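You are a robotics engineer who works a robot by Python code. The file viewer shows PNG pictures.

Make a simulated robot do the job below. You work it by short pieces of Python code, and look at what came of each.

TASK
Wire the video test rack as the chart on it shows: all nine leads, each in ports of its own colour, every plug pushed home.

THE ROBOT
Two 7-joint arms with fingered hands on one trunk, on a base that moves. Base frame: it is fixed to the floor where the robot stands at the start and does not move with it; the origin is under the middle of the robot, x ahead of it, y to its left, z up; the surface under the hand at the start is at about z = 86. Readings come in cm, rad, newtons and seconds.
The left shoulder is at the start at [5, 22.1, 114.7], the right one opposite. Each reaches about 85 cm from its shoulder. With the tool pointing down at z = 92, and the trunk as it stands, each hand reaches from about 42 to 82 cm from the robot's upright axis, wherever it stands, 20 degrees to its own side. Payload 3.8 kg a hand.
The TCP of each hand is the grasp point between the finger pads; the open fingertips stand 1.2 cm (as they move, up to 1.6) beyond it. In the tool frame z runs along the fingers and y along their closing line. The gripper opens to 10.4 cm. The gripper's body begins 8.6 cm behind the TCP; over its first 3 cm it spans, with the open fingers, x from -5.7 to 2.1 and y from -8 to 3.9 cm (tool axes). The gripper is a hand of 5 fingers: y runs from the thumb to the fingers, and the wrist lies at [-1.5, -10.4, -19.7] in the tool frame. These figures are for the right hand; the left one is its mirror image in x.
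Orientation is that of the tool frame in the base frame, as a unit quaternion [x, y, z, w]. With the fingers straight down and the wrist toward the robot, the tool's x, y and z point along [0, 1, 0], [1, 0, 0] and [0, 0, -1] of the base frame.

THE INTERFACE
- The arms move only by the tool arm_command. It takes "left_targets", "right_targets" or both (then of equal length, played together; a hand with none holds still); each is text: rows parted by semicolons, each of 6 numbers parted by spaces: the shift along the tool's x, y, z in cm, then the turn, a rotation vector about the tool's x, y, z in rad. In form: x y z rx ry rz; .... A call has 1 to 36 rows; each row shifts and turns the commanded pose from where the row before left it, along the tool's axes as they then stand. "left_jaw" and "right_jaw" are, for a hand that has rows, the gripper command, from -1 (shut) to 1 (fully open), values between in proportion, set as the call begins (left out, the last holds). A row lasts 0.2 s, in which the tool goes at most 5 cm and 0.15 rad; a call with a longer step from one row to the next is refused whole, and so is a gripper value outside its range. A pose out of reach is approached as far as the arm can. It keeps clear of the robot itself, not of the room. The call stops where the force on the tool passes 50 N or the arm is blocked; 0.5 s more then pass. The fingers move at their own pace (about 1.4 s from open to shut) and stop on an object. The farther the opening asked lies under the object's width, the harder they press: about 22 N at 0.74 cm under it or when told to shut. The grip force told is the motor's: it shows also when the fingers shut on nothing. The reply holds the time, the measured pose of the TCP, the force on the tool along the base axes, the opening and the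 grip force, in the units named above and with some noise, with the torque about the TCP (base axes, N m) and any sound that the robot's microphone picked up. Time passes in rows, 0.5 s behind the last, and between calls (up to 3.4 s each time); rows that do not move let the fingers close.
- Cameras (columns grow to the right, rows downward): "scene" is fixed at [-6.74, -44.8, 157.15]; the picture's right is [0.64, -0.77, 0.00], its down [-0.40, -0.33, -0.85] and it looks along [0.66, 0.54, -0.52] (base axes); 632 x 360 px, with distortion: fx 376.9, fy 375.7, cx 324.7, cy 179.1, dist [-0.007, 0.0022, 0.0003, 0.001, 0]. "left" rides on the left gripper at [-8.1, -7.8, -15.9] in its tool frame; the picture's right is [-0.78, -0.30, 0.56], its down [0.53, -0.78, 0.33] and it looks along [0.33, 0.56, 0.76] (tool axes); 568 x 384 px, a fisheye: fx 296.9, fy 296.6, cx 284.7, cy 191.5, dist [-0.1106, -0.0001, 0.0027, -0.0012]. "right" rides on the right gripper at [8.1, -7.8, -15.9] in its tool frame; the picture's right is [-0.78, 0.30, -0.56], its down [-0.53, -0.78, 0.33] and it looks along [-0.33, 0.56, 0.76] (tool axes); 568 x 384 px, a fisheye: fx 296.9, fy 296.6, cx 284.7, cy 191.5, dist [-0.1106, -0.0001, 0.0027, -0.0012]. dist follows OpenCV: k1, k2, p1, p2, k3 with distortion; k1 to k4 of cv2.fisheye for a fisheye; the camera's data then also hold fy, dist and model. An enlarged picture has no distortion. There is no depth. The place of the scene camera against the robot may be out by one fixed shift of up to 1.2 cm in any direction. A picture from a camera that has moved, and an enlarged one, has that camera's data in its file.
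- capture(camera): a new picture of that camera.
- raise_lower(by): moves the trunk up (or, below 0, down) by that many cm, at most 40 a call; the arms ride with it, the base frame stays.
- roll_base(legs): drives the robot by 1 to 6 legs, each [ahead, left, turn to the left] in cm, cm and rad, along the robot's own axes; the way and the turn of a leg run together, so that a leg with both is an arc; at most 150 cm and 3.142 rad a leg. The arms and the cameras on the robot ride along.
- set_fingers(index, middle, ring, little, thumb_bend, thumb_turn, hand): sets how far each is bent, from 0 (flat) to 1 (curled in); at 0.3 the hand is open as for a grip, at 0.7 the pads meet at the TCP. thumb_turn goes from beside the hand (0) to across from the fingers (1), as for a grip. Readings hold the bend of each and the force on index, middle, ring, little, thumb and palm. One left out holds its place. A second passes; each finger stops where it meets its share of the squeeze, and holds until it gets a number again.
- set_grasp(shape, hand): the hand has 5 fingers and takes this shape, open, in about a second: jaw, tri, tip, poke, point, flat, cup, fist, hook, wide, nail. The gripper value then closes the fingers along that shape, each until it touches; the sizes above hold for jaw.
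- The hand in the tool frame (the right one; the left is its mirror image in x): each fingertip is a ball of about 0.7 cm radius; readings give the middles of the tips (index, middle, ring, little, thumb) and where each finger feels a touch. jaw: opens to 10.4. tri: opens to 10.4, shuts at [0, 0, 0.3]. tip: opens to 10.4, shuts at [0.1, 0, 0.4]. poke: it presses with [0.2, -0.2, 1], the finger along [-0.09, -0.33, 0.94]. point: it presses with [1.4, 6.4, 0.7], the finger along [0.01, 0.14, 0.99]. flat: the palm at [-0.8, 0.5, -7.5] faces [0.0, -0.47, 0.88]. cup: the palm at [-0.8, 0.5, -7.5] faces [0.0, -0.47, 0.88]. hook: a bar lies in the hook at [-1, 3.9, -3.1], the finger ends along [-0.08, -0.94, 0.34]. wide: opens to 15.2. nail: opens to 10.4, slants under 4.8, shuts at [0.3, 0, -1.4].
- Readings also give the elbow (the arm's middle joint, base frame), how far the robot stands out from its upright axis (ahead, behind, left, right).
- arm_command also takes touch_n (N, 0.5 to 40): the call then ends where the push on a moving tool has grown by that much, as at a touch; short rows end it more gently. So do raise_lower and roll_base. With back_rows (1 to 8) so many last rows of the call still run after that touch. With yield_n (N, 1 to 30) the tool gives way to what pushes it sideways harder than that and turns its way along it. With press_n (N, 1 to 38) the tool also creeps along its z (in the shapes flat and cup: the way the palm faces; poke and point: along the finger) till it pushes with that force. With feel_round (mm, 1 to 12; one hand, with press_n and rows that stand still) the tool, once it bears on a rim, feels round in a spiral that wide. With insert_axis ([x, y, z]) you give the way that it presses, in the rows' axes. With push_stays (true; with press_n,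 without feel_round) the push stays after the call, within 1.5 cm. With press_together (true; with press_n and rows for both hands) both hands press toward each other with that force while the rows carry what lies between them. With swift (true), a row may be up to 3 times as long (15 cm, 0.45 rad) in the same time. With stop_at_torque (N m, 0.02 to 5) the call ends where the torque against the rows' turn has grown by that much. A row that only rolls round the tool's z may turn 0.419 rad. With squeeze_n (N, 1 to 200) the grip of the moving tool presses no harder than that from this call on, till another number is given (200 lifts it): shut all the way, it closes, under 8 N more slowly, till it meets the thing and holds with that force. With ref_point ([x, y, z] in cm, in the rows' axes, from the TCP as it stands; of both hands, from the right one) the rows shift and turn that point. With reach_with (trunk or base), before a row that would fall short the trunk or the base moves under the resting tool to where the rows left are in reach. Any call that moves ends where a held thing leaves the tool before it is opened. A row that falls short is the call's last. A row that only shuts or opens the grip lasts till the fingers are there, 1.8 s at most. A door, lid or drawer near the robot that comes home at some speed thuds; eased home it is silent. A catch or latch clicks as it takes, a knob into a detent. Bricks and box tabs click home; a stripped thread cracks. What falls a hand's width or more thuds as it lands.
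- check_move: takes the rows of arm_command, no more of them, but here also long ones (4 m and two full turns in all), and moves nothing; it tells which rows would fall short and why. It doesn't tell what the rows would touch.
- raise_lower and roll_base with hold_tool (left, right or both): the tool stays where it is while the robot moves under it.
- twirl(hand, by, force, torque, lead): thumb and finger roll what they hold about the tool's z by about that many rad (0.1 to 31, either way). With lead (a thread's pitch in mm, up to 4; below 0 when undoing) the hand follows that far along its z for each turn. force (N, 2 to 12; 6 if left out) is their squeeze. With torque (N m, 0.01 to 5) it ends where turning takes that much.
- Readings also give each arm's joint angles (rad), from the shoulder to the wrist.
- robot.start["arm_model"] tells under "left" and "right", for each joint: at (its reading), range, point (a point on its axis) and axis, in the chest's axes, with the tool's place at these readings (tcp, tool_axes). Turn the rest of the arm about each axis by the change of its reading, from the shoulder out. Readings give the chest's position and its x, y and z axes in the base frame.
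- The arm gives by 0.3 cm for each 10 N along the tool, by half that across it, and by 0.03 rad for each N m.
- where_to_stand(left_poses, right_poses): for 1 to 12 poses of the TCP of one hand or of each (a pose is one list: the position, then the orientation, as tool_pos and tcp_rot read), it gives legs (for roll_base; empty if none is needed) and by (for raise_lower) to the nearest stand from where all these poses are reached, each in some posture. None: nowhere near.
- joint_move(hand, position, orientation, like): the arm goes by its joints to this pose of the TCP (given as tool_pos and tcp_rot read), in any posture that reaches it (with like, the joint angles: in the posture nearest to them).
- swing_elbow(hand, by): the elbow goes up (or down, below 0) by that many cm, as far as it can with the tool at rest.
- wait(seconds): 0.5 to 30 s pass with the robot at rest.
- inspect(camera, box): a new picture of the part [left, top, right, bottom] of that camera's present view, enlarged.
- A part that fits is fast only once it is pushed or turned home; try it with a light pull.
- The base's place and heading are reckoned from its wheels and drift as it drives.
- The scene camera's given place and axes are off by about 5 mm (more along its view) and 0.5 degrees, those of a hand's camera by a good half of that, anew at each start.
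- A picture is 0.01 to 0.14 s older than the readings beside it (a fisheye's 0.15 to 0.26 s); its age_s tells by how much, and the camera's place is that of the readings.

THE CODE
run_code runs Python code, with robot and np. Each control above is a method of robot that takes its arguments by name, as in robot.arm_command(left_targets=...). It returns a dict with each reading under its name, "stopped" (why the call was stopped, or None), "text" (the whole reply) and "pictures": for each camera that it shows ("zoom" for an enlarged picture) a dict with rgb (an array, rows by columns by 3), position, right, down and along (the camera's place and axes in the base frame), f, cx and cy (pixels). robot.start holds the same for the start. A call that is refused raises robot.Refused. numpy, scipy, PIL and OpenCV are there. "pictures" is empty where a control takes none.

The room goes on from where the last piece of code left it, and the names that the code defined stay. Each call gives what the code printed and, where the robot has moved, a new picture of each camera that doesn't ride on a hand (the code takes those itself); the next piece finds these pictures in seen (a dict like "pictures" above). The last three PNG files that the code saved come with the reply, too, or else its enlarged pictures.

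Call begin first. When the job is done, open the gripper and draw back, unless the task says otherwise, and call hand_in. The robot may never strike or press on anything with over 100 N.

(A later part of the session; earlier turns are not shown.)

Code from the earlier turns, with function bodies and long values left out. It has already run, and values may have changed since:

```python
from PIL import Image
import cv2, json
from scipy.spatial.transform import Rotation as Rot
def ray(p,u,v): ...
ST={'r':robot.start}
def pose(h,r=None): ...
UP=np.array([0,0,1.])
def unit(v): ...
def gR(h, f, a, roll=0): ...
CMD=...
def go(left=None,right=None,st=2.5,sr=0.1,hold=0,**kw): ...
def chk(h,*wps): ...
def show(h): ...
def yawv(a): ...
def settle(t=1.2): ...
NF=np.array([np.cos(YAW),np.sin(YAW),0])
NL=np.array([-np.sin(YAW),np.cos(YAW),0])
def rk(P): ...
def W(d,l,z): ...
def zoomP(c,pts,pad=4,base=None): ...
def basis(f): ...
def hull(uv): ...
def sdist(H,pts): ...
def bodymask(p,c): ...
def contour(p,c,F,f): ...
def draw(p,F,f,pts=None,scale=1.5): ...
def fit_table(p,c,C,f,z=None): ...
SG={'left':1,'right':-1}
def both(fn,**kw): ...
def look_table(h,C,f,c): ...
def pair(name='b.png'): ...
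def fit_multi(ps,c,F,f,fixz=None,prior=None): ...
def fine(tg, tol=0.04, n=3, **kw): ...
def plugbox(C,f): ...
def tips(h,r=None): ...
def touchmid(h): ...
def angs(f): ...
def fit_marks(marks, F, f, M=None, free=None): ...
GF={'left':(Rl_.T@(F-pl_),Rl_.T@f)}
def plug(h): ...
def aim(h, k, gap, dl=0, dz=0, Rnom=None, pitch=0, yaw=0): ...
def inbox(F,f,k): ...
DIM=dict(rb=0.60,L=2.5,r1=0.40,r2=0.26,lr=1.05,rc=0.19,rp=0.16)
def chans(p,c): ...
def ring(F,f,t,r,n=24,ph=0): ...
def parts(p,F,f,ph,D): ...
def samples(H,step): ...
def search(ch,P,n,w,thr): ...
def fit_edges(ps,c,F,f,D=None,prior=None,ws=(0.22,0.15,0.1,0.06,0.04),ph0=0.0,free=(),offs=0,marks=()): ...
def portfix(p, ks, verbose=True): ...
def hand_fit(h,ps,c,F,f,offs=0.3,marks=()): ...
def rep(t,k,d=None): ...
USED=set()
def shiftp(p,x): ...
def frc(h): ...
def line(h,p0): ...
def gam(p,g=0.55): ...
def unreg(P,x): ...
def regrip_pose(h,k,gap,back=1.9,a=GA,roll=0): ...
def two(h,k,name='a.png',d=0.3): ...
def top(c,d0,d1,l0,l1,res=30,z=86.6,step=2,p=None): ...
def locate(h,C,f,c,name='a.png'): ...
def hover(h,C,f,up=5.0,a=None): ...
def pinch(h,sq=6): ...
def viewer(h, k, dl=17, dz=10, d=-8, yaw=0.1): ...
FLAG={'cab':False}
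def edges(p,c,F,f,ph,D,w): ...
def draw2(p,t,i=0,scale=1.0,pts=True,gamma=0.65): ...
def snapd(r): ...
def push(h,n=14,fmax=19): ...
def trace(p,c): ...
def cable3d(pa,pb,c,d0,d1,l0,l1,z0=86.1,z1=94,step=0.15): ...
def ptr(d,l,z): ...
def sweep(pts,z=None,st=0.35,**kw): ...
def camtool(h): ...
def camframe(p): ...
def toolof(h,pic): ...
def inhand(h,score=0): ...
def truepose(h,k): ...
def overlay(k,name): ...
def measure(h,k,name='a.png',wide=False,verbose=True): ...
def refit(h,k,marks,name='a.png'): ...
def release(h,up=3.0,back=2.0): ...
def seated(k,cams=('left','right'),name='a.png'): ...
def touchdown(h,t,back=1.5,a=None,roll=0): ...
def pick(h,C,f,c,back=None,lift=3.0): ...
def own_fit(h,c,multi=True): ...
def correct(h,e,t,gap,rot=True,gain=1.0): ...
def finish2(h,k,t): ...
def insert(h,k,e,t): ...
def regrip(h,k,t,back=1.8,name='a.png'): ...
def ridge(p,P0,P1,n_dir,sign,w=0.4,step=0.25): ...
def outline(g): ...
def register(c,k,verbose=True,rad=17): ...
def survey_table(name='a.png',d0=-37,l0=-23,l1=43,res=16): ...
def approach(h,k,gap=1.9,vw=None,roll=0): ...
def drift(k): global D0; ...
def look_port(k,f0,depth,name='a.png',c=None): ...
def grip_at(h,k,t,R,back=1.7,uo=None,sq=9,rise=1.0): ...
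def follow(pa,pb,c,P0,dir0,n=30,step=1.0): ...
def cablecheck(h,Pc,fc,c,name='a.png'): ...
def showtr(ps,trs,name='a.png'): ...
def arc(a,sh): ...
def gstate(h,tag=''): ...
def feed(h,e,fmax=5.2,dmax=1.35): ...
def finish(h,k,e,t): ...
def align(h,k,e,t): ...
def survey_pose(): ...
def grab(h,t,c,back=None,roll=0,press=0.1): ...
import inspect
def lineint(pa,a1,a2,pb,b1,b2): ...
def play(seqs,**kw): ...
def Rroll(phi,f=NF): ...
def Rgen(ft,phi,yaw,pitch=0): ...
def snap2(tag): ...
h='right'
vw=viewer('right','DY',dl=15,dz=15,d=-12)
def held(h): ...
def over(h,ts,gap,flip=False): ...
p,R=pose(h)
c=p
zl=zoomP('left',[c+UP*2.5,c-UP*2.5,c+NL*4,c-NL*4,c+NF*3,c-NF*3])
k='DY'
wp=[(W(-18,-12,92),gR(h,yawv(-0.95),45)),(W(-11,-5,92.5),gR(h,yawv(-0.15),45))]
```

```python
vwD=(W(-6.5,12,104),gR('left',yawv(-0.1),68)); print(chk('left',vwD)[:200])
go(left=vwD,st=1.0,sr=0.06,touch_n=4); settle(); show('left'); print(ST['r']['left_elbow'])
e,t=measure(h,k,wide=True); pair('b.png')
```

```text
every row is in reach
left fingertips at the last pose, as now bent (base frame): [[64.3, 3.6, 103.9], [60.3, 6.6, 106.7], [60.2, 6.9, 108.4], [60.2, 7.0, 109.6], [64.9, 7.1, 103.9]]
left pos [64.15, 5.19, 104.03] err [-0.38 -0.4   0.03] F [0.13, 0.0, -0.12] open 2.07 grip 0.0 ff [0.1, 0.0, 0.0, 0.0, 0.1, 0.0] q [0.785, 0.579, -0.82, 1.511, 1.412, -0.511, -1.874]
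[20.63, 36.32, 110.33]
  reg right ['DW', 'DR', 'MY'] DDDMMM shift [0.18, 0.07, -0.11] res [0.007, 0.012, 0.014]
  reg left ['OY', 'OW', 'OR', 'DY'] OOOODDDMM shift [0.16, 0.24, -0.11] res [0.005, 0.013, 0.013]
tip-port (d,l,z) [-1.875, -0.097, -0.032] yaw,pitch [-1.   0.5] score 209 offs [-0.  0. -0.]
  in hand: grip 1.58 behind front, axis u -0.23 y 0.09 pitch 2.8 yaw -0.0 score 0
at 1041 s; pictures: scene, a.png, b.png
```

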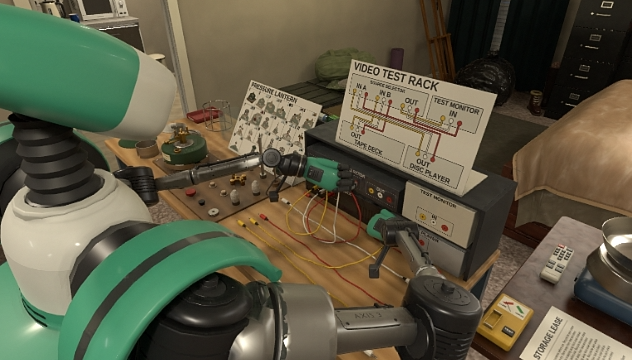

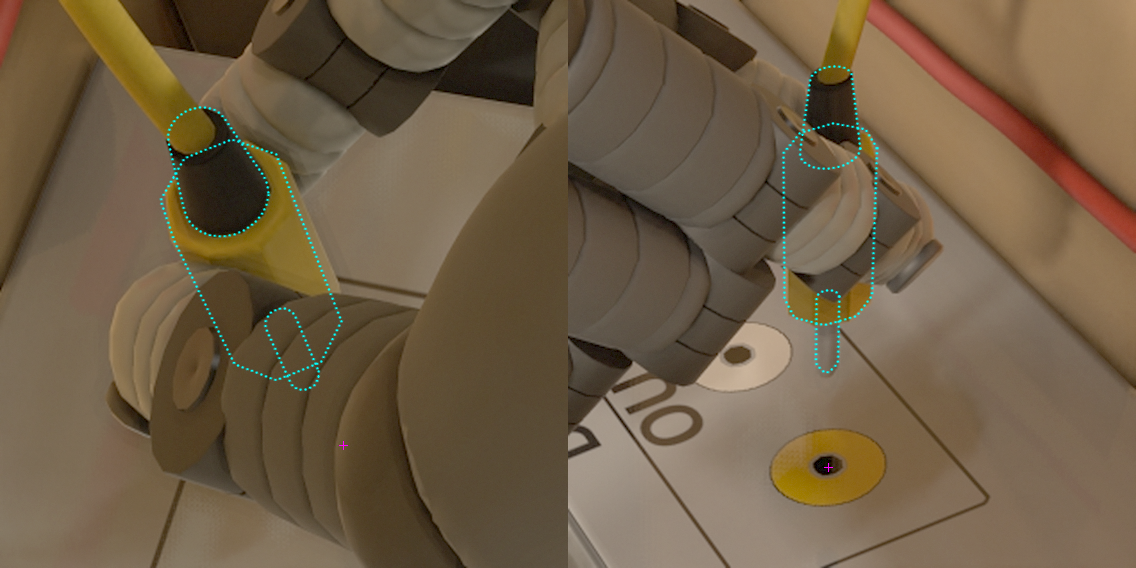

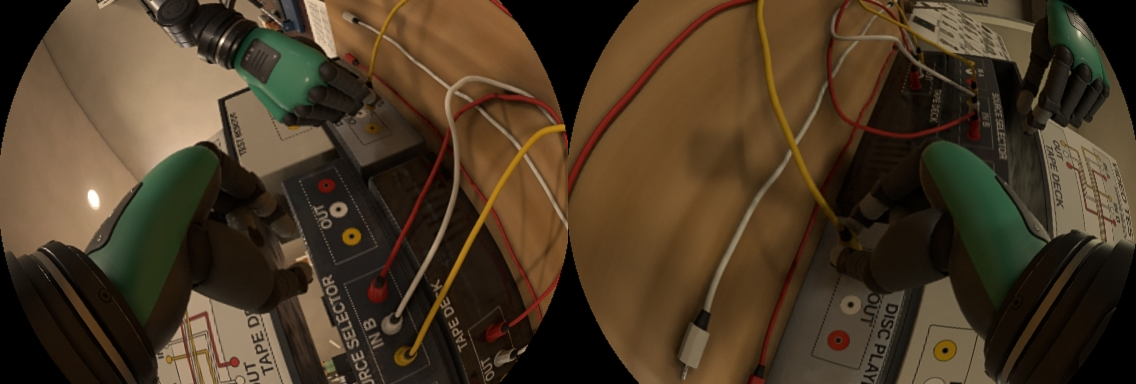

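```python
def direct(h,k,e,t):
    a=align(h,k,e,t)
    if not a: return False
    go(**{h:(None,None),h+'_jaw':-1},squeeze_n=8,hold=1)
    if not feed(h,a[0]): two(h,k,'a.png',0.9); return False
    e,t=measure(h,k,verbose=False)
    if e[0]<0.62 or np.hypot(e[1],e[2])>0.25 or t['score']<110: print('not deep enough'); return False
    USED.add(k); return home(h,k)
def home(h,k):
    go(**{h:(None,None),h+'_jaw':-1},squeeze_n=17,hold=3); gstate(h)
    if not push(h): two(h,k,'a.png',0.2); print('no snap'); return False
    for i in range(2):
        if frc(h)[0]>-15: go(**{h:(CMD[h][0]+NF*0.15,None)},st=0.08,hold=2); print('  last',frc(h))
    release(h); seated(k); return True
print(direct(h,k,e,t))
```

```text
tip-port (d,l,z) [-0.721, 0.071, 0.038] yaw,pitch [-1.   0.5] score 210 offs [ 0.   -0.    0.01]
  in hand: grip 1.58 behind front, axis u -0.22 y 0.09 pitch 2.7 yaw -0.1 score 0
tip-port (d,l,z) [-0.352, 0.056, -0.091] yaw,pitch [-0.9  0.5] score 210 offs [ 0.01 -0.    0.02]
  in hand: grip 1.59 behind front, axis u -0.22 y 0.10 pitch 2.8 yaw -0.0 score 0
  cmd depth -0.05 F [-0.2  0.4  0. ] (8.5, 8.4) 0.44 
  cmd depth 0.12 F [-0.1 -0.5 -0.3] (8.5, 8.5) 0.44 
  cmd depth 0.42 F [-3.1  0.4 -0.8] (8.9, 8.6) 0.44 
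  cmd depth 0.59 F [-3.  -0.1 -0.6] (8.9, 8.7) 0.44 
  cmd depth 0.76 F [-2.5 -0.4 -0.8] (8.8, 8.7) 0.44 
  cmd depth 0.93 F [-3.7 -0.1 -0.6] (9.0, 8.8) 0.44 
  cmd depth 1.10 F [-5.7 -1.  -0.1] (8.9, 9.3) 0.44 
tip-port (d,l,z) [0.751, -0.017, -0.007] yaw,pitch [-1.6  1.7] score 228 offs [-0.   -0.   -0.01]
  in hand: grip 1.46 behind front, axis u -0.22 y 0.09 pitch 4.1 yaw -0.8 score 0
 open 0.45 N 17.0 17.0 motor 17.0 F [-5.1 -0.4 -0.2] [[0.21, 0.92, 0.39], [0.09, -1.13, 0.32]] [[0.02, 0.56, 0.28], [0.11, -0.54, 0.3]]
  moved [ 0.18  0.05 -0.03] F [-8.5 -0.6 -0.5] 16.9 17.8 0.46 
  moved [0.24 0.02 0.  ] F [-9.1 -0.4 -1.2] 16.9 17.7 0.47 
  moved [ 0.4   0.12 -0.03] F [-10.4  -0.4  -0.8] 16.9 17.9 0.48 
  moved [ 0.41  0.04 -0.09] F [-12.5  -0.9   0.5] 16.7 19.2 0.49 
  moved [ 0.74  0.1  -0.08] F [-8.8 -1.   0.4] 16.7 19.1 0.55 SNAP
  moved [ 0.77 -0.03 -0.02] F [-13.6  -1.3   1.6] 16.7 19.7 0.58 
  last [-14.3  -1.2   0.2]
  last [-15.5  -0.7   0.2]
released [-6.2  0.6 -1.3] [-0.6 -0.2 -0.1] 1.54
DY SEAT gap (d,l,z) [-0.02, -0.01, -0.01] [-0.3 -0.2] 338
True
at 1070 s; pictures: scene, a.png
```

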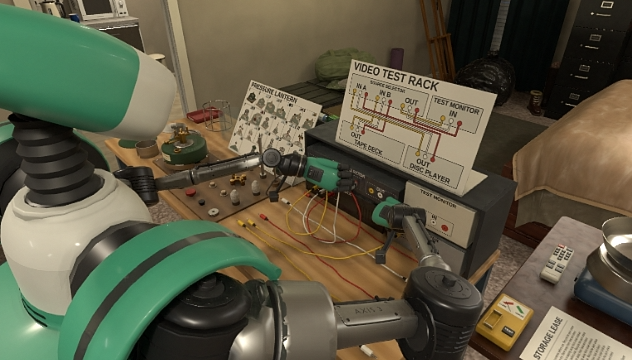

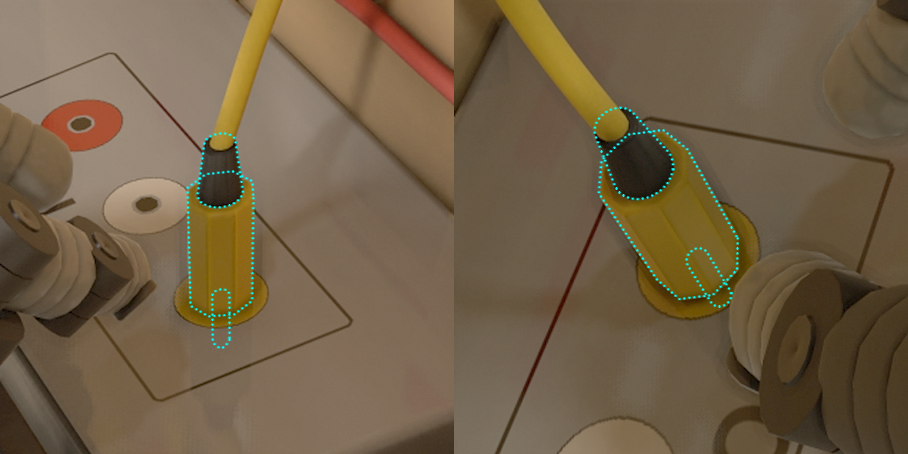

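```python
go(right=(W(-10,-6,100),gR('right',yawv(-0.3),40)),left=(W(-10,16,110),gR('left',yawv(0.1),45)),st=1.5)
survey_pose(); survey_table('b.png')
C=W(-33,-17.6,86.65); f=unit(-NL+NF*0.05)
print(chk(h,hover(h,C,f),(C+UP*0.4,gR(h,f,45)))[:200])
```

```text
every row is in reach
right fingertips at the last pose, as now bent (base frame): [[36.7, -21.6, 86.7], [34.9, -18.5, 90.9], [34.6, -19.0, 92.7], [34.5, -19.4, 93.9], [33.5, -21.4, 86.8]]
at 1075 s; pictures: scene, b.png
```

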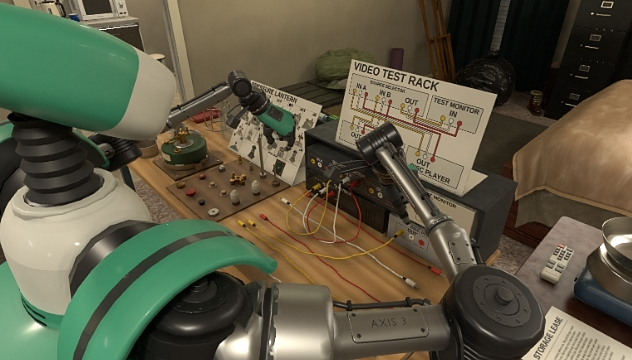

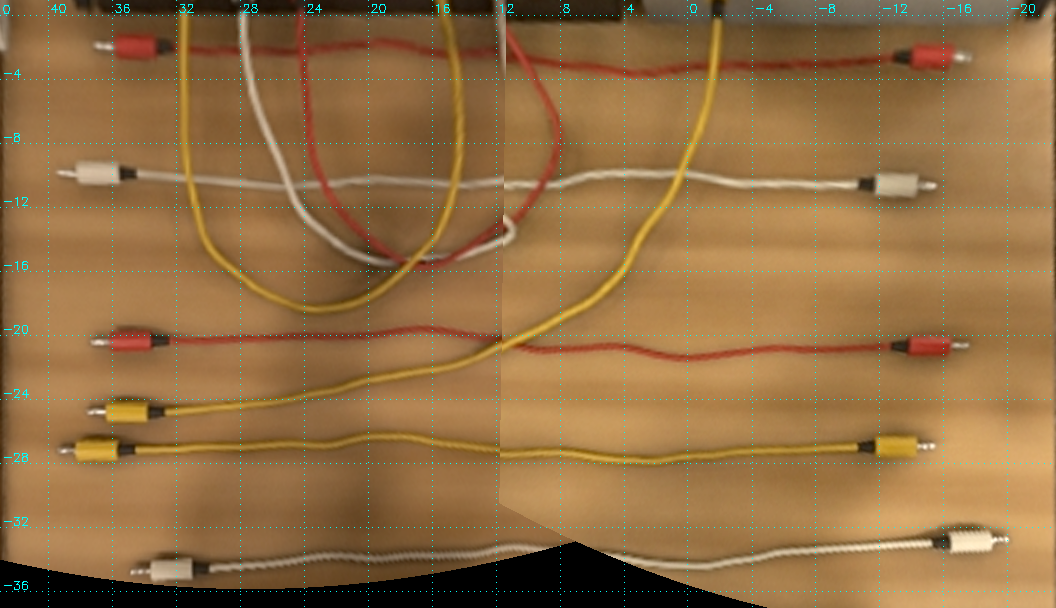

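```python
FLAG['cab']=False
go(right=(W(-28,-17,100),gR(h,f,40)),left=(W(-10,16,110),gR('left',yawv(0.1),45)),st=2)
go(right=hover(h,C,f),right_jaw=-0.62,squeeze_n=200,st=1.5); settle()
t=locate(h,C,f,'W')
if t['score']>80 and np.linalg.norm(t['C'][:2]-C[:2])<1.0:
    grab(h,t,'W'); Image.fromarray(np.hstack([ST['loc_'+h],ST['own']])).save('a.png')
else: Image.fromarray(ST['loc_'+h]).save('a.png')
```

```text
right plug at [-32.78 -17.51  86.8 ] yaw -87.8 score 166
STOPPED: stopped in row 10 (right hand): the force on the tool changed by as much as was asked; the commanded 
right down: z 87.02 off [-0.1   0.01] [ 0.  -0.5  1.2]
pressed open 2.09 N 5.9 3.4 motor 3.1 F [0.3 0.  3.1] [[0.14, 1.19, 0.23], [0.04, -1.13, 0.16]] [[0.3, 1.03, 0.69], [0.1, -0.61, 0.21]]
right pinch open 1.48 ff 6.4 4.1 F [0.5 0.2 3.5] z 87.12 [[0.14, 1.06, 0.32], [0.04, -1.07, 0.23]] [[0.24, 0.9, 0.61], [0.09, -0.62, 0.3]]
lifted open 1.3 N 1.8 1.7 motor 3.0 F [-0. -0. -0.] [[0.09, 1.22, 0.32], [0.02, -1.25, 0.14]] [[0.09, 0.57, 0.41], [0.05, -0.59, 0.39]]
  in hand: grip 1.45 behind front, axis u -0.51 y 0.12 pitch 2.4 yaw -0.5 score 125
at 1091 s; pictures: scene, a.png
```

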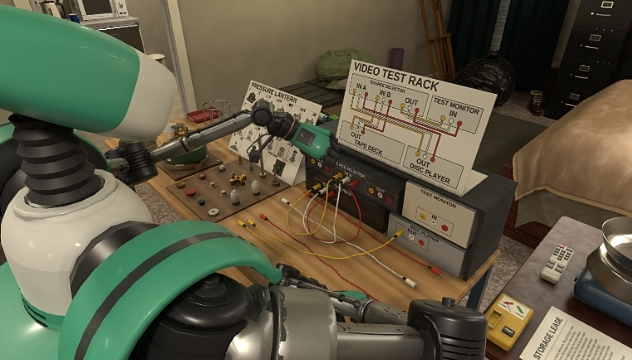

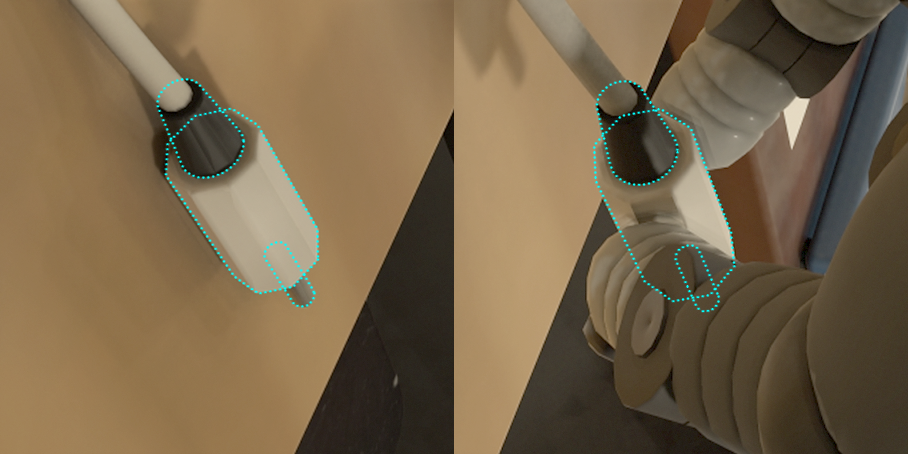

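```python
def uof(h):
    F,f=GF[h]; f0=np.array([SG[h]*0.707,0,0.707]); u0=np.array([SG[h]*0.707,0,-0.707]); s=(F@f0-0.27)/(f@f0); return (F-f*s)@u0,s
def perch1(h,c,Cs,fs,cs,cab=None):
    cab=FLAG['cab'] if cab is None else cab; own=FLAG['cab']
    tg=over(h,dict(C=Cs,f=fs),1.5); go(**{h:tg},st=0.5,sr=0.05); settle(0.9); gstate(h)
    th=own_fit(h,c); FLAG['cab']=cab; ts=locate(h,Cs,fs,cs); FLAG['cab']=own
    Image.fromarray(np.hstack([ST['own'],ST['loc_'+h]])).save('a.png'); print('rel',rk(th['C'])-rk(ts['C'])); return th,ts
def perch2(h,c,th,ts,back=1.7):
    p,R=CMD[h]; d=ts['C']-th['C']; fs=unit(np.r_[ts['f'][:2],0])*np.sign(ts['f']@th['f'])
    lat=d-fs*(d@fs); lat[2]=0; ax=fs*(d@fs)*(abs(d@fs)>0.3)
    go(**{h:(p+lat+ax+UP*(d[2]+1.16+0.35),R)},st=0.2,hold=1)
    for i in range(9):
        r=go(**{h:(CMD[h][0]-UP*0.12,None)},st=0.08,hold=2); F=frc(h)
        if F[2]>1.2: break
    gstate(h,'rest z %.2f'%CMD[h][0][2])
    if F[2]<=1.2: print('no touch'); return False
    u,s=uof(h)
    go(**{h:(None,None),h+'_jaw':-0.73},squeeze_n=200,hold=2)
    go(**{h:(CMD[h][0]-UP*max(0,-0.27-u-0.1),None)},st=0.15,hold=1); settle(0.7); gstate(h,'opened')
    GF[h]=(GF[h][0]+np.array([SG[h]*0.707,0,-0.707])*(-0.27-u),GF[h][1]); t=own_fit(h,c); im=ST['own']; u,s=uof(h)
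    if t['score']<60 or abs(u+0.25)>0.4: Image.fromarray(im).save('a.png'); print('look'); return False
    if abs(u+0.25)>0.12: go(**{h:(CMD[h][0]+UP*(u+0.25),None)},st=0.12,hold=2)
    pinch(h,6); go(**{h:(CMD[h][0]+UP*2.5,None)},st=0.4); settle(0.8); gstate(h,'lifted'); own_fit(h,c)
    Image.fromarray(np.hstack([im,ST['own']])).save('a.png'); return True
gstate(h)
th,ts=perch1(h,'W',W(-20.7,-14.9,86.8),-NL,'R')
```

```text
open 1.3 N 1.8 1.7 motor 3.0 F [-0. -0. -0.] [[0.09, 1.22, 0.32], [0.02, -1.25, 0.14]] [[0.09, 0.57, 0.41], [0.05, -0.59, 0.39]]
 open 1.3 N 1.8 1.8 motor 3.1 F [-0.1 -0.1 -0.1] [[0.09, 1.22, 0.32], [0.02, -1.25, 0.14]] [[0.15, 0.6, 0.34], [0.1, -0.64, 0.44]]
  in hand: grip 1.39 behind front, axis u -0.53 y 0.13 pitch 1.6 yaw 2.1 score 101
right plug at [-20.74 -14.82  86.8 ] yaw -89.9 score 125
rel [-0.11 -0.01  2.83]
at 1097 s; pictures: scene, a.png
```

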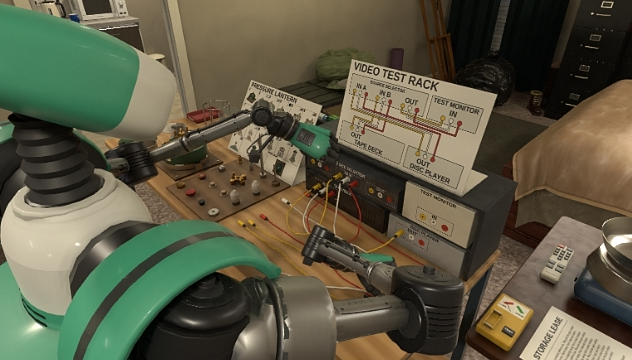

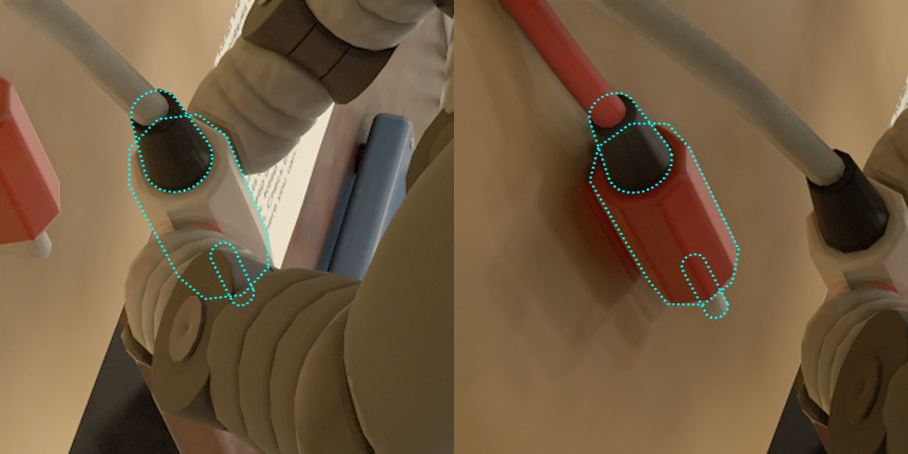

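```python
src=inspect.getsource(perch2).replace("if abs(u+0.25)>0.12: go(**{h:(CMD[h][0]+UP*(u+0.25),None)},st=0.12,hold=2)",
 "dz=(u+0.25)*(abs(u+0.25)>0.12); ds=(back-s)*(abs(back-s)>0.15)\n    if dz or ds: go(**{h:(CMD[h][0]+UP*dz-fs*np.clip(ds,-0.4,0.4),None)},st=0.12,hold=2)")
exec(src)
print(perch2(h,'W',th,ts,back=1.65))
```

```text
rest z 88.04 open 1.15 N 5.6 6.0 motor 6.7 F [-0.3 -0.1  3.1] [[0.11, 0.98, 0.28], [-0.13, -1.18, 0.26]] [[0.09, 0.65, 0.28], [0.0, -0.59, 0.42]]
opened open 1.24 N 1.7 1.7 motor 0.0 F [-0.1  0.2  1.2] [[0.06, 1.17, 0.31], [-0.09, -1.24, 0.24]] [[0.15, 0.61, 0.27], [-0.07, -0.58, 0.31]]
  in hand: grip 1.28 behind front, axis u -0.19 y 0.12 pitch -2.4 yaw 5.1 score 88
right pinch open 1.13 ff 2.3 2.4 F [-0.1  0.2  1.5] z 88.08 [[0.08, 1.18, 0.38], [-0.08, -1.24, 0.3]] [[0.12, 0.68, 0.39], [-0.07, -0.45, 0.26]]
lifted open 1.12 N 2.2 2.2 motor 3.0 F [-0.1  0.   0.4] [[0.08, 1.18, 0.38], [0.05, -1.22, 0.34]] [[0.07, 0.67, 0.38], [0.03, -0.53, 0.33]]
  in hand: grip 0.96 behind front, axis u -0.19 y 0.13 pitch -2.5 yaw 7.4 score 87
True
at 1113 s; pictures: scene, a.png
```

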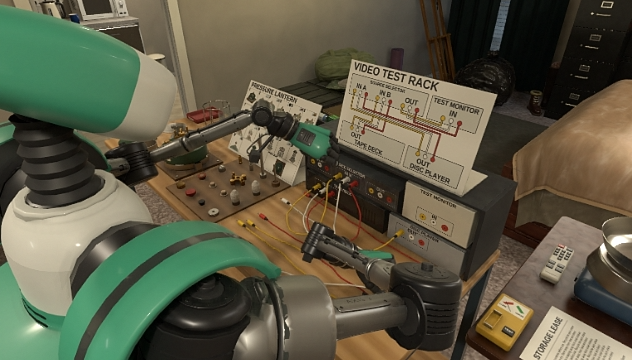

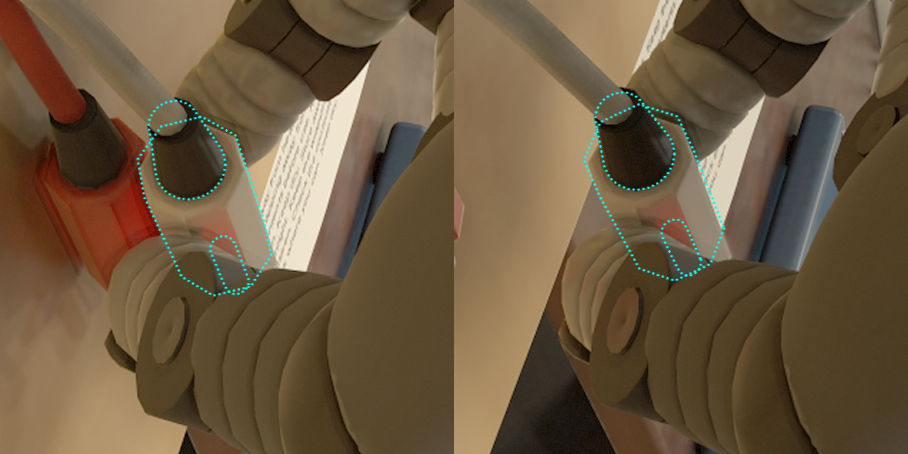

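```python
r=go(right=(None,None),right_jaw=-1,squeeze_n=8,hold=5); gstate(h); print(r['text'][:1800]); own_fit(h,'W'); pair('b.png')
```

```text
open 1.25 N 3.0 3.0 motor 3.3 F [-0.1 -0.1 -0.3] [[0.02, 1.12, 0.28], [0.04, -1.32, 0.23]] [[0.01, 0.56, 0.3], [0.0, -0.56, 0.25]]
t: 1114.7
left_tool_pos: [61.03, 9.7, 109.92]
left_tcp_rot: [0.924, 0.001, 0.383, 0.0]
left_ft_force: [0.4, -0.6, 0.9]
left_mean force: [0.16, -0.35, -0.05]
left_torque: [0.02, -0.01, 0.02]
left_opening: 2.07
left_gripper_force: 0.0
left_shape: tip
left_bend: [0.62, 0.93, 0.95, 0.96, 0.62, 1.0]
left_finger forces: [0.0, 0.0, 0.1, 0.0, 0.0, 0.0]
left_fingertips: [[0.05, 1.69, 0.34], [0.9, -0.42, -4.81], [2.52, -0.74, -5.65], [3.58, -0.85, -6.07], [0.0, -1.76, 0.3]]
left_joint angles: [0.983, 0.674, -0.805, 1.663, 1.201, -0.953, -1.141]
left_elbow: [22.63, 38.74, 115.05]
right_tool_pos: [47.68, -18.96, 90.48]
right_tcp_rot: [0.686, 0.619, -0.284, 0.256]
right_ft_force: [0.3, 0.1, -0.1]
right_mean force: [-0.13, -0.05, -0.27]
right_torque: [-0.01, 0.01, -0.03]
right_opening: 1.25
right_gripper_force: 3.3
right_shape: tip
right_bend: [0.67, 0.97, 0.99, 1.0, 0.66, 1.0]
right_finger forces: [3.0, 0.0, 0.0, 0.1, 3.0, 0.0]
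right_fingertips: [[0.02, 1.12, 0.28], [-0.9, -0.4, -5.28], [-2.52, -0.63, -6.11], [-3.61, -0.73, -6.61], [0.04, -1.32, 0.23]]
right_touch: [[0.01, 0.56, 0.3], -, -, -, [0.0, -0.56, 0.25]]
right_joint angles: [1.258, 0.494, -1.799, 1.672, 0.407, -1.796, 1.157]
right_elbow: [27.55, -33.34, 117.58]
right joints allow a turn about the tool's z of: [1.396, -2.618]
trunk travel left (down, up): [-34.6, 11.0]
robot x, y, heading: [-0.1, -0.07, 0.006]
stands out: [62.6, 31.6, 46.7, 40.4]
chest position: [-2.04, -0.08, 127.48]
chest axes: [[0.9994, 0.0, -0.0339], [0.0, 1.0, 0.0], [0.0339, 0.0, 0.9994]]
  in hand: grip 1.05 behind front, axis u -0.19 y 0.10 pitch -2.8 yaw 8.6 score 83
at 1115 s; pictures: scene, b.png
```

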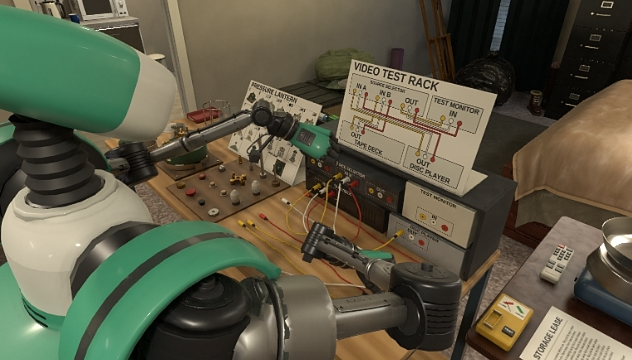

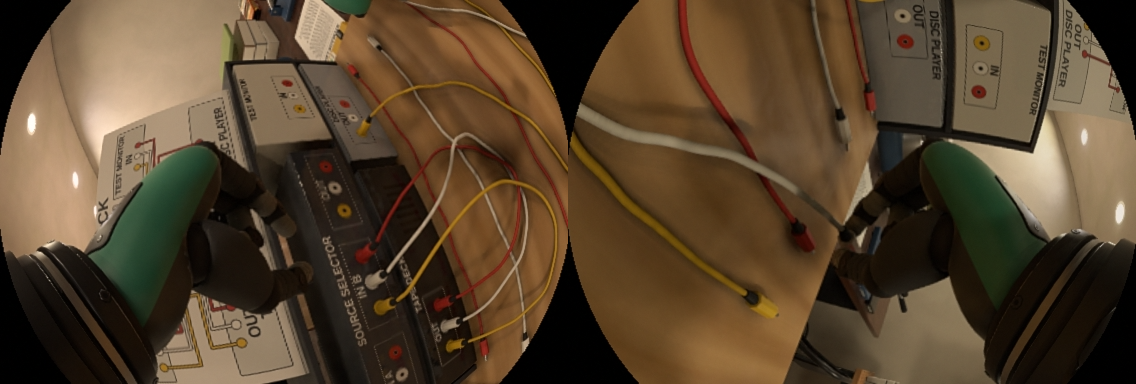

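```python
def perch2(h,c,th,ts,back=1.65):
    p,R=CMD[h]; d=ts['C']-th['C']; fs=unit(np.r_[ts['f'][:2],0])*np.sign(ts['f']@th['f'])
    lat=d-fs*(d@fs); lat[2]=0; ax=fs*(d@fs)*(abs(d@fs)>0.3)
    go(**{h:(p+lat+ax+UP*(d[2]+1.16+0.35),R)},st=0.2,hold=1)
    for i in range(10):
        r=go(**{h:(CMD[h][0]-UP*0.11,None)},st=0.08,hold=2); F=frc(h)
        if F[2]>1.0: break
    gstate(h,'rest z %.2f'%CMD[h][0][2])
    if F[2]<=1.0: print('no touch'); return False
    u,s=uof(h)
    for j in (-0.74,-0.70,-0.665,-0.63):
        r=go(**{h:(None,None),h+'_jaw':j},squeeze_n=200,hold=3); gstate(h,'open %.2f'%j); tp=r[h+'_fingertips']
        if max(r[h+'_finger forces'][0],r[h+'_finger forces'][4])<0.5 and tp[0][1]-tp[4][1]>2.6: break
    dz=max(0,-0.27-u-F[2]*0.03)
    if dz>0.05: go(**{h:(CMD[h][0]-UP*dz,None)},st=0.15,hold=1)
    settle(0.7)
    GF[h]=(GF[h][0]+np.array([SG[h]*0.707,0,-0.707])*(-0.27-u),GF[h][1]); t=own_fit(h,c); im=ST['own']; u,s=uof(h)
    if t['score']<60 or abs(u+0.25)>0.4: Image.fromarray(im).save('a.png'); print('look'); return False
    dz=(u+0.25)*(abs(u+0.25)>0.12); ds=(back-s)*(abs(back-s)>0.15)
    if dz or ds: go(**{h:(CMD[h][0]+UP*dz-fs*np.clip(ds,-0.5,0.5),None)},st=0.12,hold=2)
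    pinch(h,6); go(**{h:(CMD[h][0]+UP*2.5,None)},st=0.4); settle(0.8); gstate(h,'lifted'); own_fit(h,c)
    Image.fromarray(np.hstack([im,ST['own']])).save('a.png'); return True
th,ts=perch1(h,'W',ts['C'],ts['f'],'R')
if ts['score']>80: print(perch2(h,'W',th,ts))
```

```text
open 1.25 N 3.0 3.0 motor 3.4 F [-0.1  0.  -0.1] [[0.02, 1.12, 0.28], [-0.12, -1.25, 0.3]] [[0.12, 0.62, 0.34], [0.02, -0.59, 0.3]]
  in hand: grip 1.53 behind front, axis u -0.23 y 0.10 pitch 2.2 yaw 2.3 score 120
right plug at [-20.59 -14.56  86.8 ] yaw -89.9 score 155
rel [ 0.09 -0.6   2.81]
rest z 87.85 open 1.11 N 6.2 6.4 motor 8.3 F [-0.  -0.1  2.7] [[0.02, 1.12, 0.28], [-0.21, -1.08, 0.26]] [[-0.04, 0.67, 0.28], [-0.09, -0.58, 0.27]]
open -0.74 open 1.51 N 0.5 0.5 motor 0.0 F [0.1 0.2 1. ] [[0.11, 1.28, 0.22], [-0.28, -1.23, 0.28]] [[-0.17, 0.73, 0.22], [-0.17, -0.62, 0.2]]
open -0.70 open 1.63 N 0.1 0.0 motor 0.0 F [-0.1  0.  -0. ] [[-0.02, 1.39, 0.41], [0.01, -1.33, 0.33]] [None, None]
  in hand: grip 1.96 behind front, axis u -0.62 y 0.08 pitch 13.8 yaw 10.9 score 37
look
False
at 1127 s; pictures: scene, a.png
```

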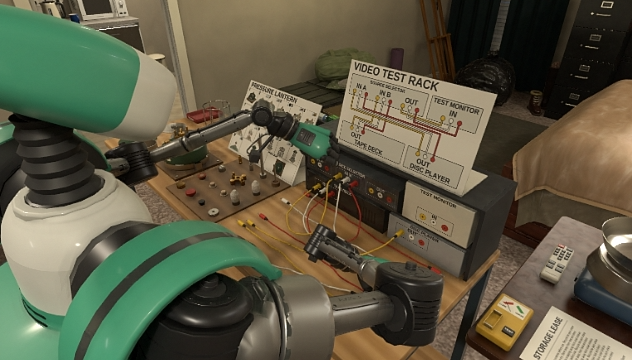

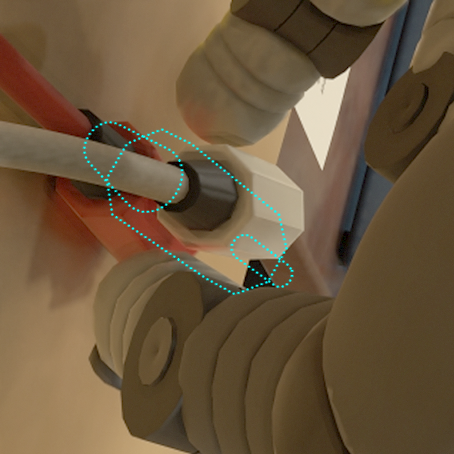

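```python
p,R=pose(h); c=p-R@np.array([-0.707,0,0.707])*1.5
z=zoomP(h,[c+UP*2.5,c-UP*2.2,c+NL*6,c-NL*3,c+NF*2.5,c-NF*2.5]); res=[]
for dl in (0.5,1.5,2.5):
  for pit in (0,0.2,0.4):
    for yw in (0,0.25):
        g=unit(-NL+NF*yw+UP*pit); Cc=p+NL*dl+UP*0.1
        t=fit_edges([z],'W',Cc+g*1.24,g,ws=(0.3,0.2,0.1,0.05)); res.append(t)
res.sort(key=lambda t:-t['score'])
for t in res[:5]: print(round(t['score']),np.round(rk(t['C'])-rk(p),2),angs(t['f']))
t=res[0]; Image.fromarray(np.hstack([draw2(z,t,0,1.0,pts=False,gamma=0.55)])).save('a.png'); print(rk(p))
```

```text
72 [ 0.25 -0.99 -0.22] [-77.8  12.2]
71 [ 0.28 -1.09 -0.25] [-77.5  12.5]
53 [-0.12  0.39 -0.08] [-79.5  25.8]
50 [ 1.48 -1.89 -1.26] [-64.1  38.2]
50 [ 0.87 -2.54 -0.77] [-89.   25.2]
[-20.65 -14.05  87.89]
at 1127 s; pictures: a.png
```

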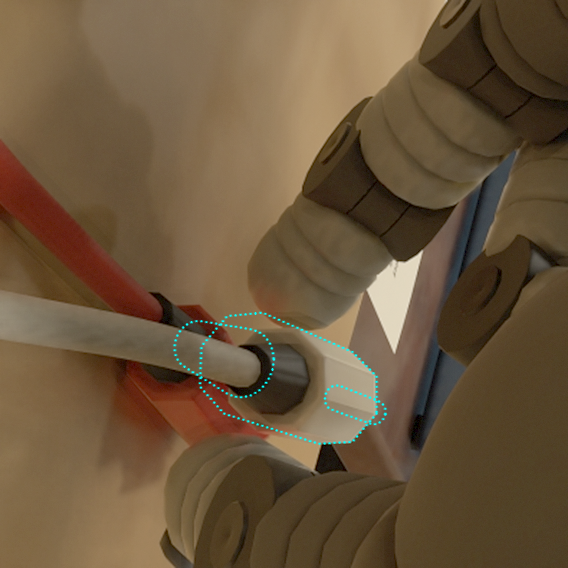

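```python
print(DIM)
res=[]
for dl in (-0.5,-1.2,-2,-2.8):
  for pit in (-0.1,0.1):
    for yw in (0.25,0.4):
        g=unit(-NL+NF*yw+UP*pit); o,dv=ray(z,288,381); s=((p+NL*(dl+1.24)-o)@NL)/(dv@NL); Rr=o+dv*s
        t=fit_edges([z],'W',Rr+g*2.48,g,ws=(0.15,0.1,0.05),marks=[(0,-2.48,288,381),(0,-3.6,245,368)]); res.append(t)
res.sort(key=lambda t:-t['score'])
for t in res[:5]: print(round(t['score']),np.round(rk(t['C'])-rk(p),2),angs(t['f']))
t=res[0]
zl=zoomP('left',[p+UP*2.5,p-UP*2.5,p+NL*6,p-NL*6,p+NF*4,p-NF*4])
Image.fromarray(np.hstack([draw2(z,t,0,1.0,pts=False,gamma=0.55),draw2(zl,t,0,1.0,pts=False,gamma=0.7)])).save('a.png')
```

```text
{'rb': 0.615, 'L': 2.48, 'r1': 0.396, 'r2': 0.266, 'lr': 1.11, 'rc': 0.187, 'rp': 0.16}
60 [ 0.05 -0.38  0.46] [-74.6   8.1]
60 [ 0.21 -0.94  0.31] [-75.    9.2]
57 [ 0.25 -1.09  0.26] [-75.1   9.2]
53 [-0.18  0.26  0.63] [-75.9   6.8]
46 [ 0.3  -1.3   0.19] [-75.2   9.1]
at 1127 s; pictures: a.png
```

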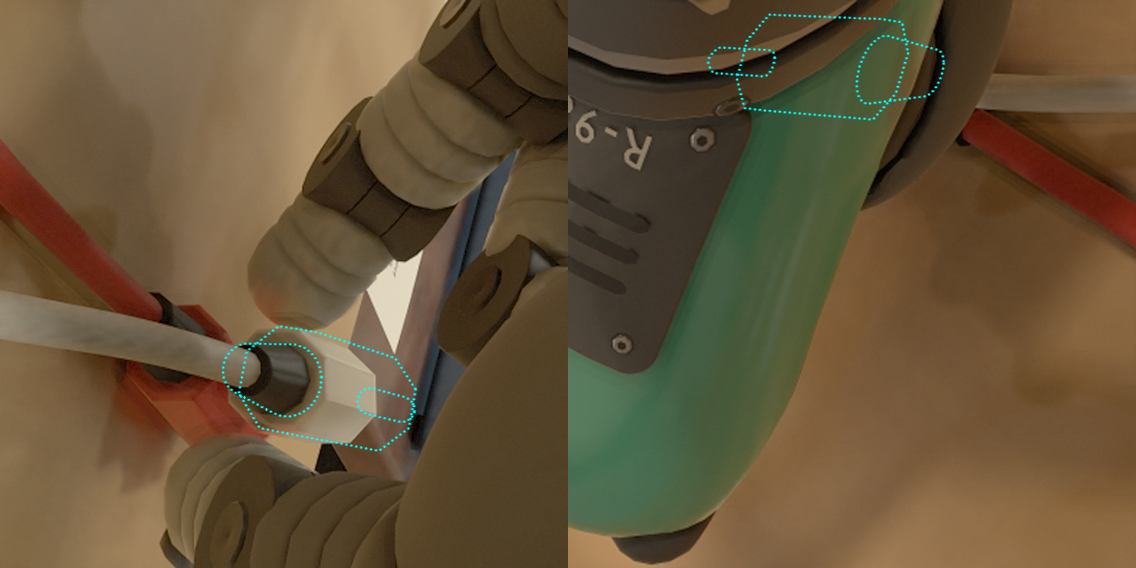

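```python
res=[]
for ph in (0,np.pi/8):
  for dl in (-0.6,-1.2,-1.8):
        g=unit(-NL+NF*0.27); o,dv=ray(z,288,381); s=((p+NL*(dl+1.24)-o)@NL)/(dv@NL); Rr=o+dv*s
        t=fit_edges([z],'W',Rr+g*2.48,g,ph0=ph,ws=(0.12,0.08,0.04),marks=[(0,-2.48,286,381),(0,0,327,393)],prior=lambda F,g:np.array([(F[2]-g[2]*1.24-87.94)*1.0])); res.append(t)
res.sort(key=lambda t:-t['score'])
for t in res[:5]: print(round(t['score']),np.round(rk(t['C'])-rk(p),2),angs(t['f']))
t=res[0]; Image.fromarray(draw2(z,t,0,1.0,pts=False,gamma=0.55)).save('a.png')
GF[h]=(R.T@(t['F']-p),R.T@t['f']); inhand(h)
```

```text
48 [ 0.15 -0.76  0.06] [-74.9  -3.7]
46 [ 0.15 -0.76  0.06] [-74.9  -3.7]
46 [ 0.15 -0.76  0.06] [-74.7  -3.6]
45 [ 0.15 -0.76  0.06] [-74.8  -3.7]
45 [ 0.16 -0.77  0.06] [-74.7  -3.7]
  in hand: grip 1.74 behind front, axis u 0.10 y 0.07 pitch -3.7 yaw 23.8 score 0
at 1127 s; pictures: a.png
```

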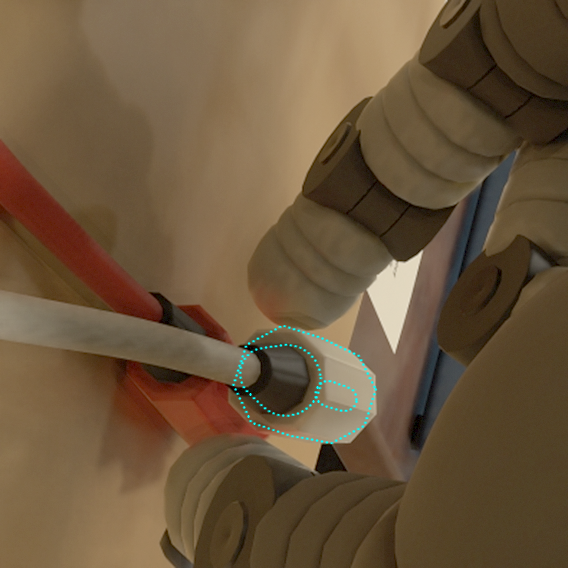

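```python
p0,R0=CMD[h]; Rz=Rot.from_rotvec(UP*np.radians(20)).as_matrix(); m=p0+R0@np.array([0,0,0.35])
go(right=(m+Rz@(p0-m)+UP*0.3+t['f']*0.1,Rz@R0),st=0.1,sr=0.04,hold=2); settle(0.7); gstate(h)
GF[h]=(np.array([-1.15,0.07,1.55]),np.array([-0.707,0.03,0.707])); th=own_fit(h,'W'); im=ST['own']
pinch(h,6); settle(0.6); own_fit(h,'W'); Image.fromarray(np.hstack([im,ST['own']])).save('a.png')
```

```text
open 1.67 N 0.1 0.0 motor 0.0 F [-0.1 -0.3 -0.1] [[-0.02, 1.39, 0.41], [0.04, -1.56, 0.25]] [None, None]
  in hand: grip 1.68 behind front, axis u -0.39 y 0.09 pitch 2.7 yaw 2.0 score 106
right pinch open 1.09 ff 5.0 4.8 F [ 0.  -0.1  0.2] z 88.38 [[0.09, 1.04, 0.44], [-0.01, -1.22, 0.15]] [[0.12, 0.61, 0.39], [0.13, -0.69, 0.35]]
  in hand: grip 1.82 behind front, axis u -0.47 y 0.09 pitch 1.9 yaw 0.7 score 102
at 1133 s; pictures: scene, a.png
```

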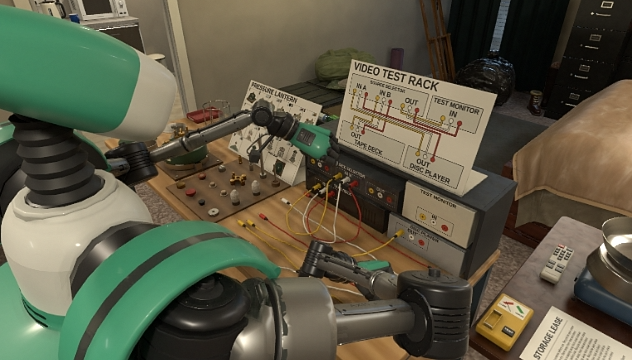

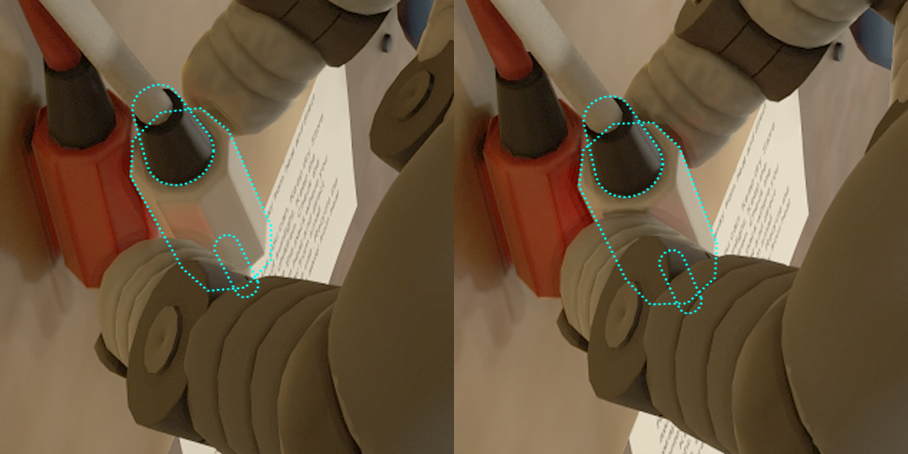

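```python
go(right=(CMD[h][0]+UP*2.5,None),st=0.4); settle(0.8); gstate(h,'lifted'); own_fit(h,'W')
k='DW'
wp=[(W(-17,-12,92),gR(h,yawv(-0.8),45)),(W(-11,-7.5,92.5),gR(h,yawv(-0.15),45))]
vwD=(W(-6.5,10,104),gR('left',yawv(-0.1),68))
print(chk(h,*wp,aim(h,k,1.9))[:30],chk('left',vwD)[:30])
if min(ST['r'][h+'_finger forces'][0],ST['r'][h+'_finger forces'][4])>2.5:
    for w in wp: go(right=w,st=0.7,sr=0.06); gstate(h)
    own_fit(h,'W'); approach(h,k,vw=vwD); own_fit(h,'W'); e,t=measure(h,k,wide=True); pair('b.png')
```

```text
lifted open 1.09 N 4.8 4.7 motor 6.5 F [-0.3 -0.  -0.3] [[0.09, 1.04, 0.44], [-0.01, -1.22, 0.15]] [[0.04, 0.52, 0.33], [0.12, -0.72, 0.25]]
  in hand: grip 1.79 behind front, axis u -0.45 y 0.09 pitch 2.9 yaw 1.6 score 94
every row is in reach
right fi every row is in reach
left fin
 open 1.09 N 4.7 4.7 motor 5.9 F [ 0.  -0.1  0.3] [[0.09, 1.04, 0.44], [-0.01, -1.22, 0.15]] [[0.15, 0.58, 0.4], [0.06, -0.57, 0.35]]
 open 1.09 N 4.8 4.6 motor 5.9 F [-0.5 -0.1 -0.4] [[0.09, 1.04, 0.44], [-0.01, -1.22, 0.15]] [[0.12, 0.57, 0.39], [0.08, -0.64, 0.31]]
  in hand: grip 1.80 behind front, axis u -0.48 y 0.08 pitch 3.0 yaw -0.2 score 94
at port 1.09 4.8 4.6 [-0.1 -0.1 -0.2]
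  in hand: grip 1.78 behind front, axis u -0.50 y 0.08 pitch 3.3 yaw -0.2 score 129
  reg right ['DR', 'MY', 'MW'] OODDDDMM shift [0.13, 0.01, 0.01] res [0.003, 0.007, 0.014]
  reg left ['OY', 'OW', 'OR', 'DR', 'MY'] OOOODDDMMM shift [0.06, 0.13, -0.06] res [0.004, 0.012, 0.014]
tip-port (d,l,z) [-1.556, -0.244, 0.019] yaw,pitch [-0.1  0.1] score 227 offs [ 0.  0. -0.]
  in hand: grip 1.77 behind front, axis u -0.49 y 0.08 pitch 3.0 yaw 0.2 score 0
at 1144 s; pictures: scene, a.png, b.png
```

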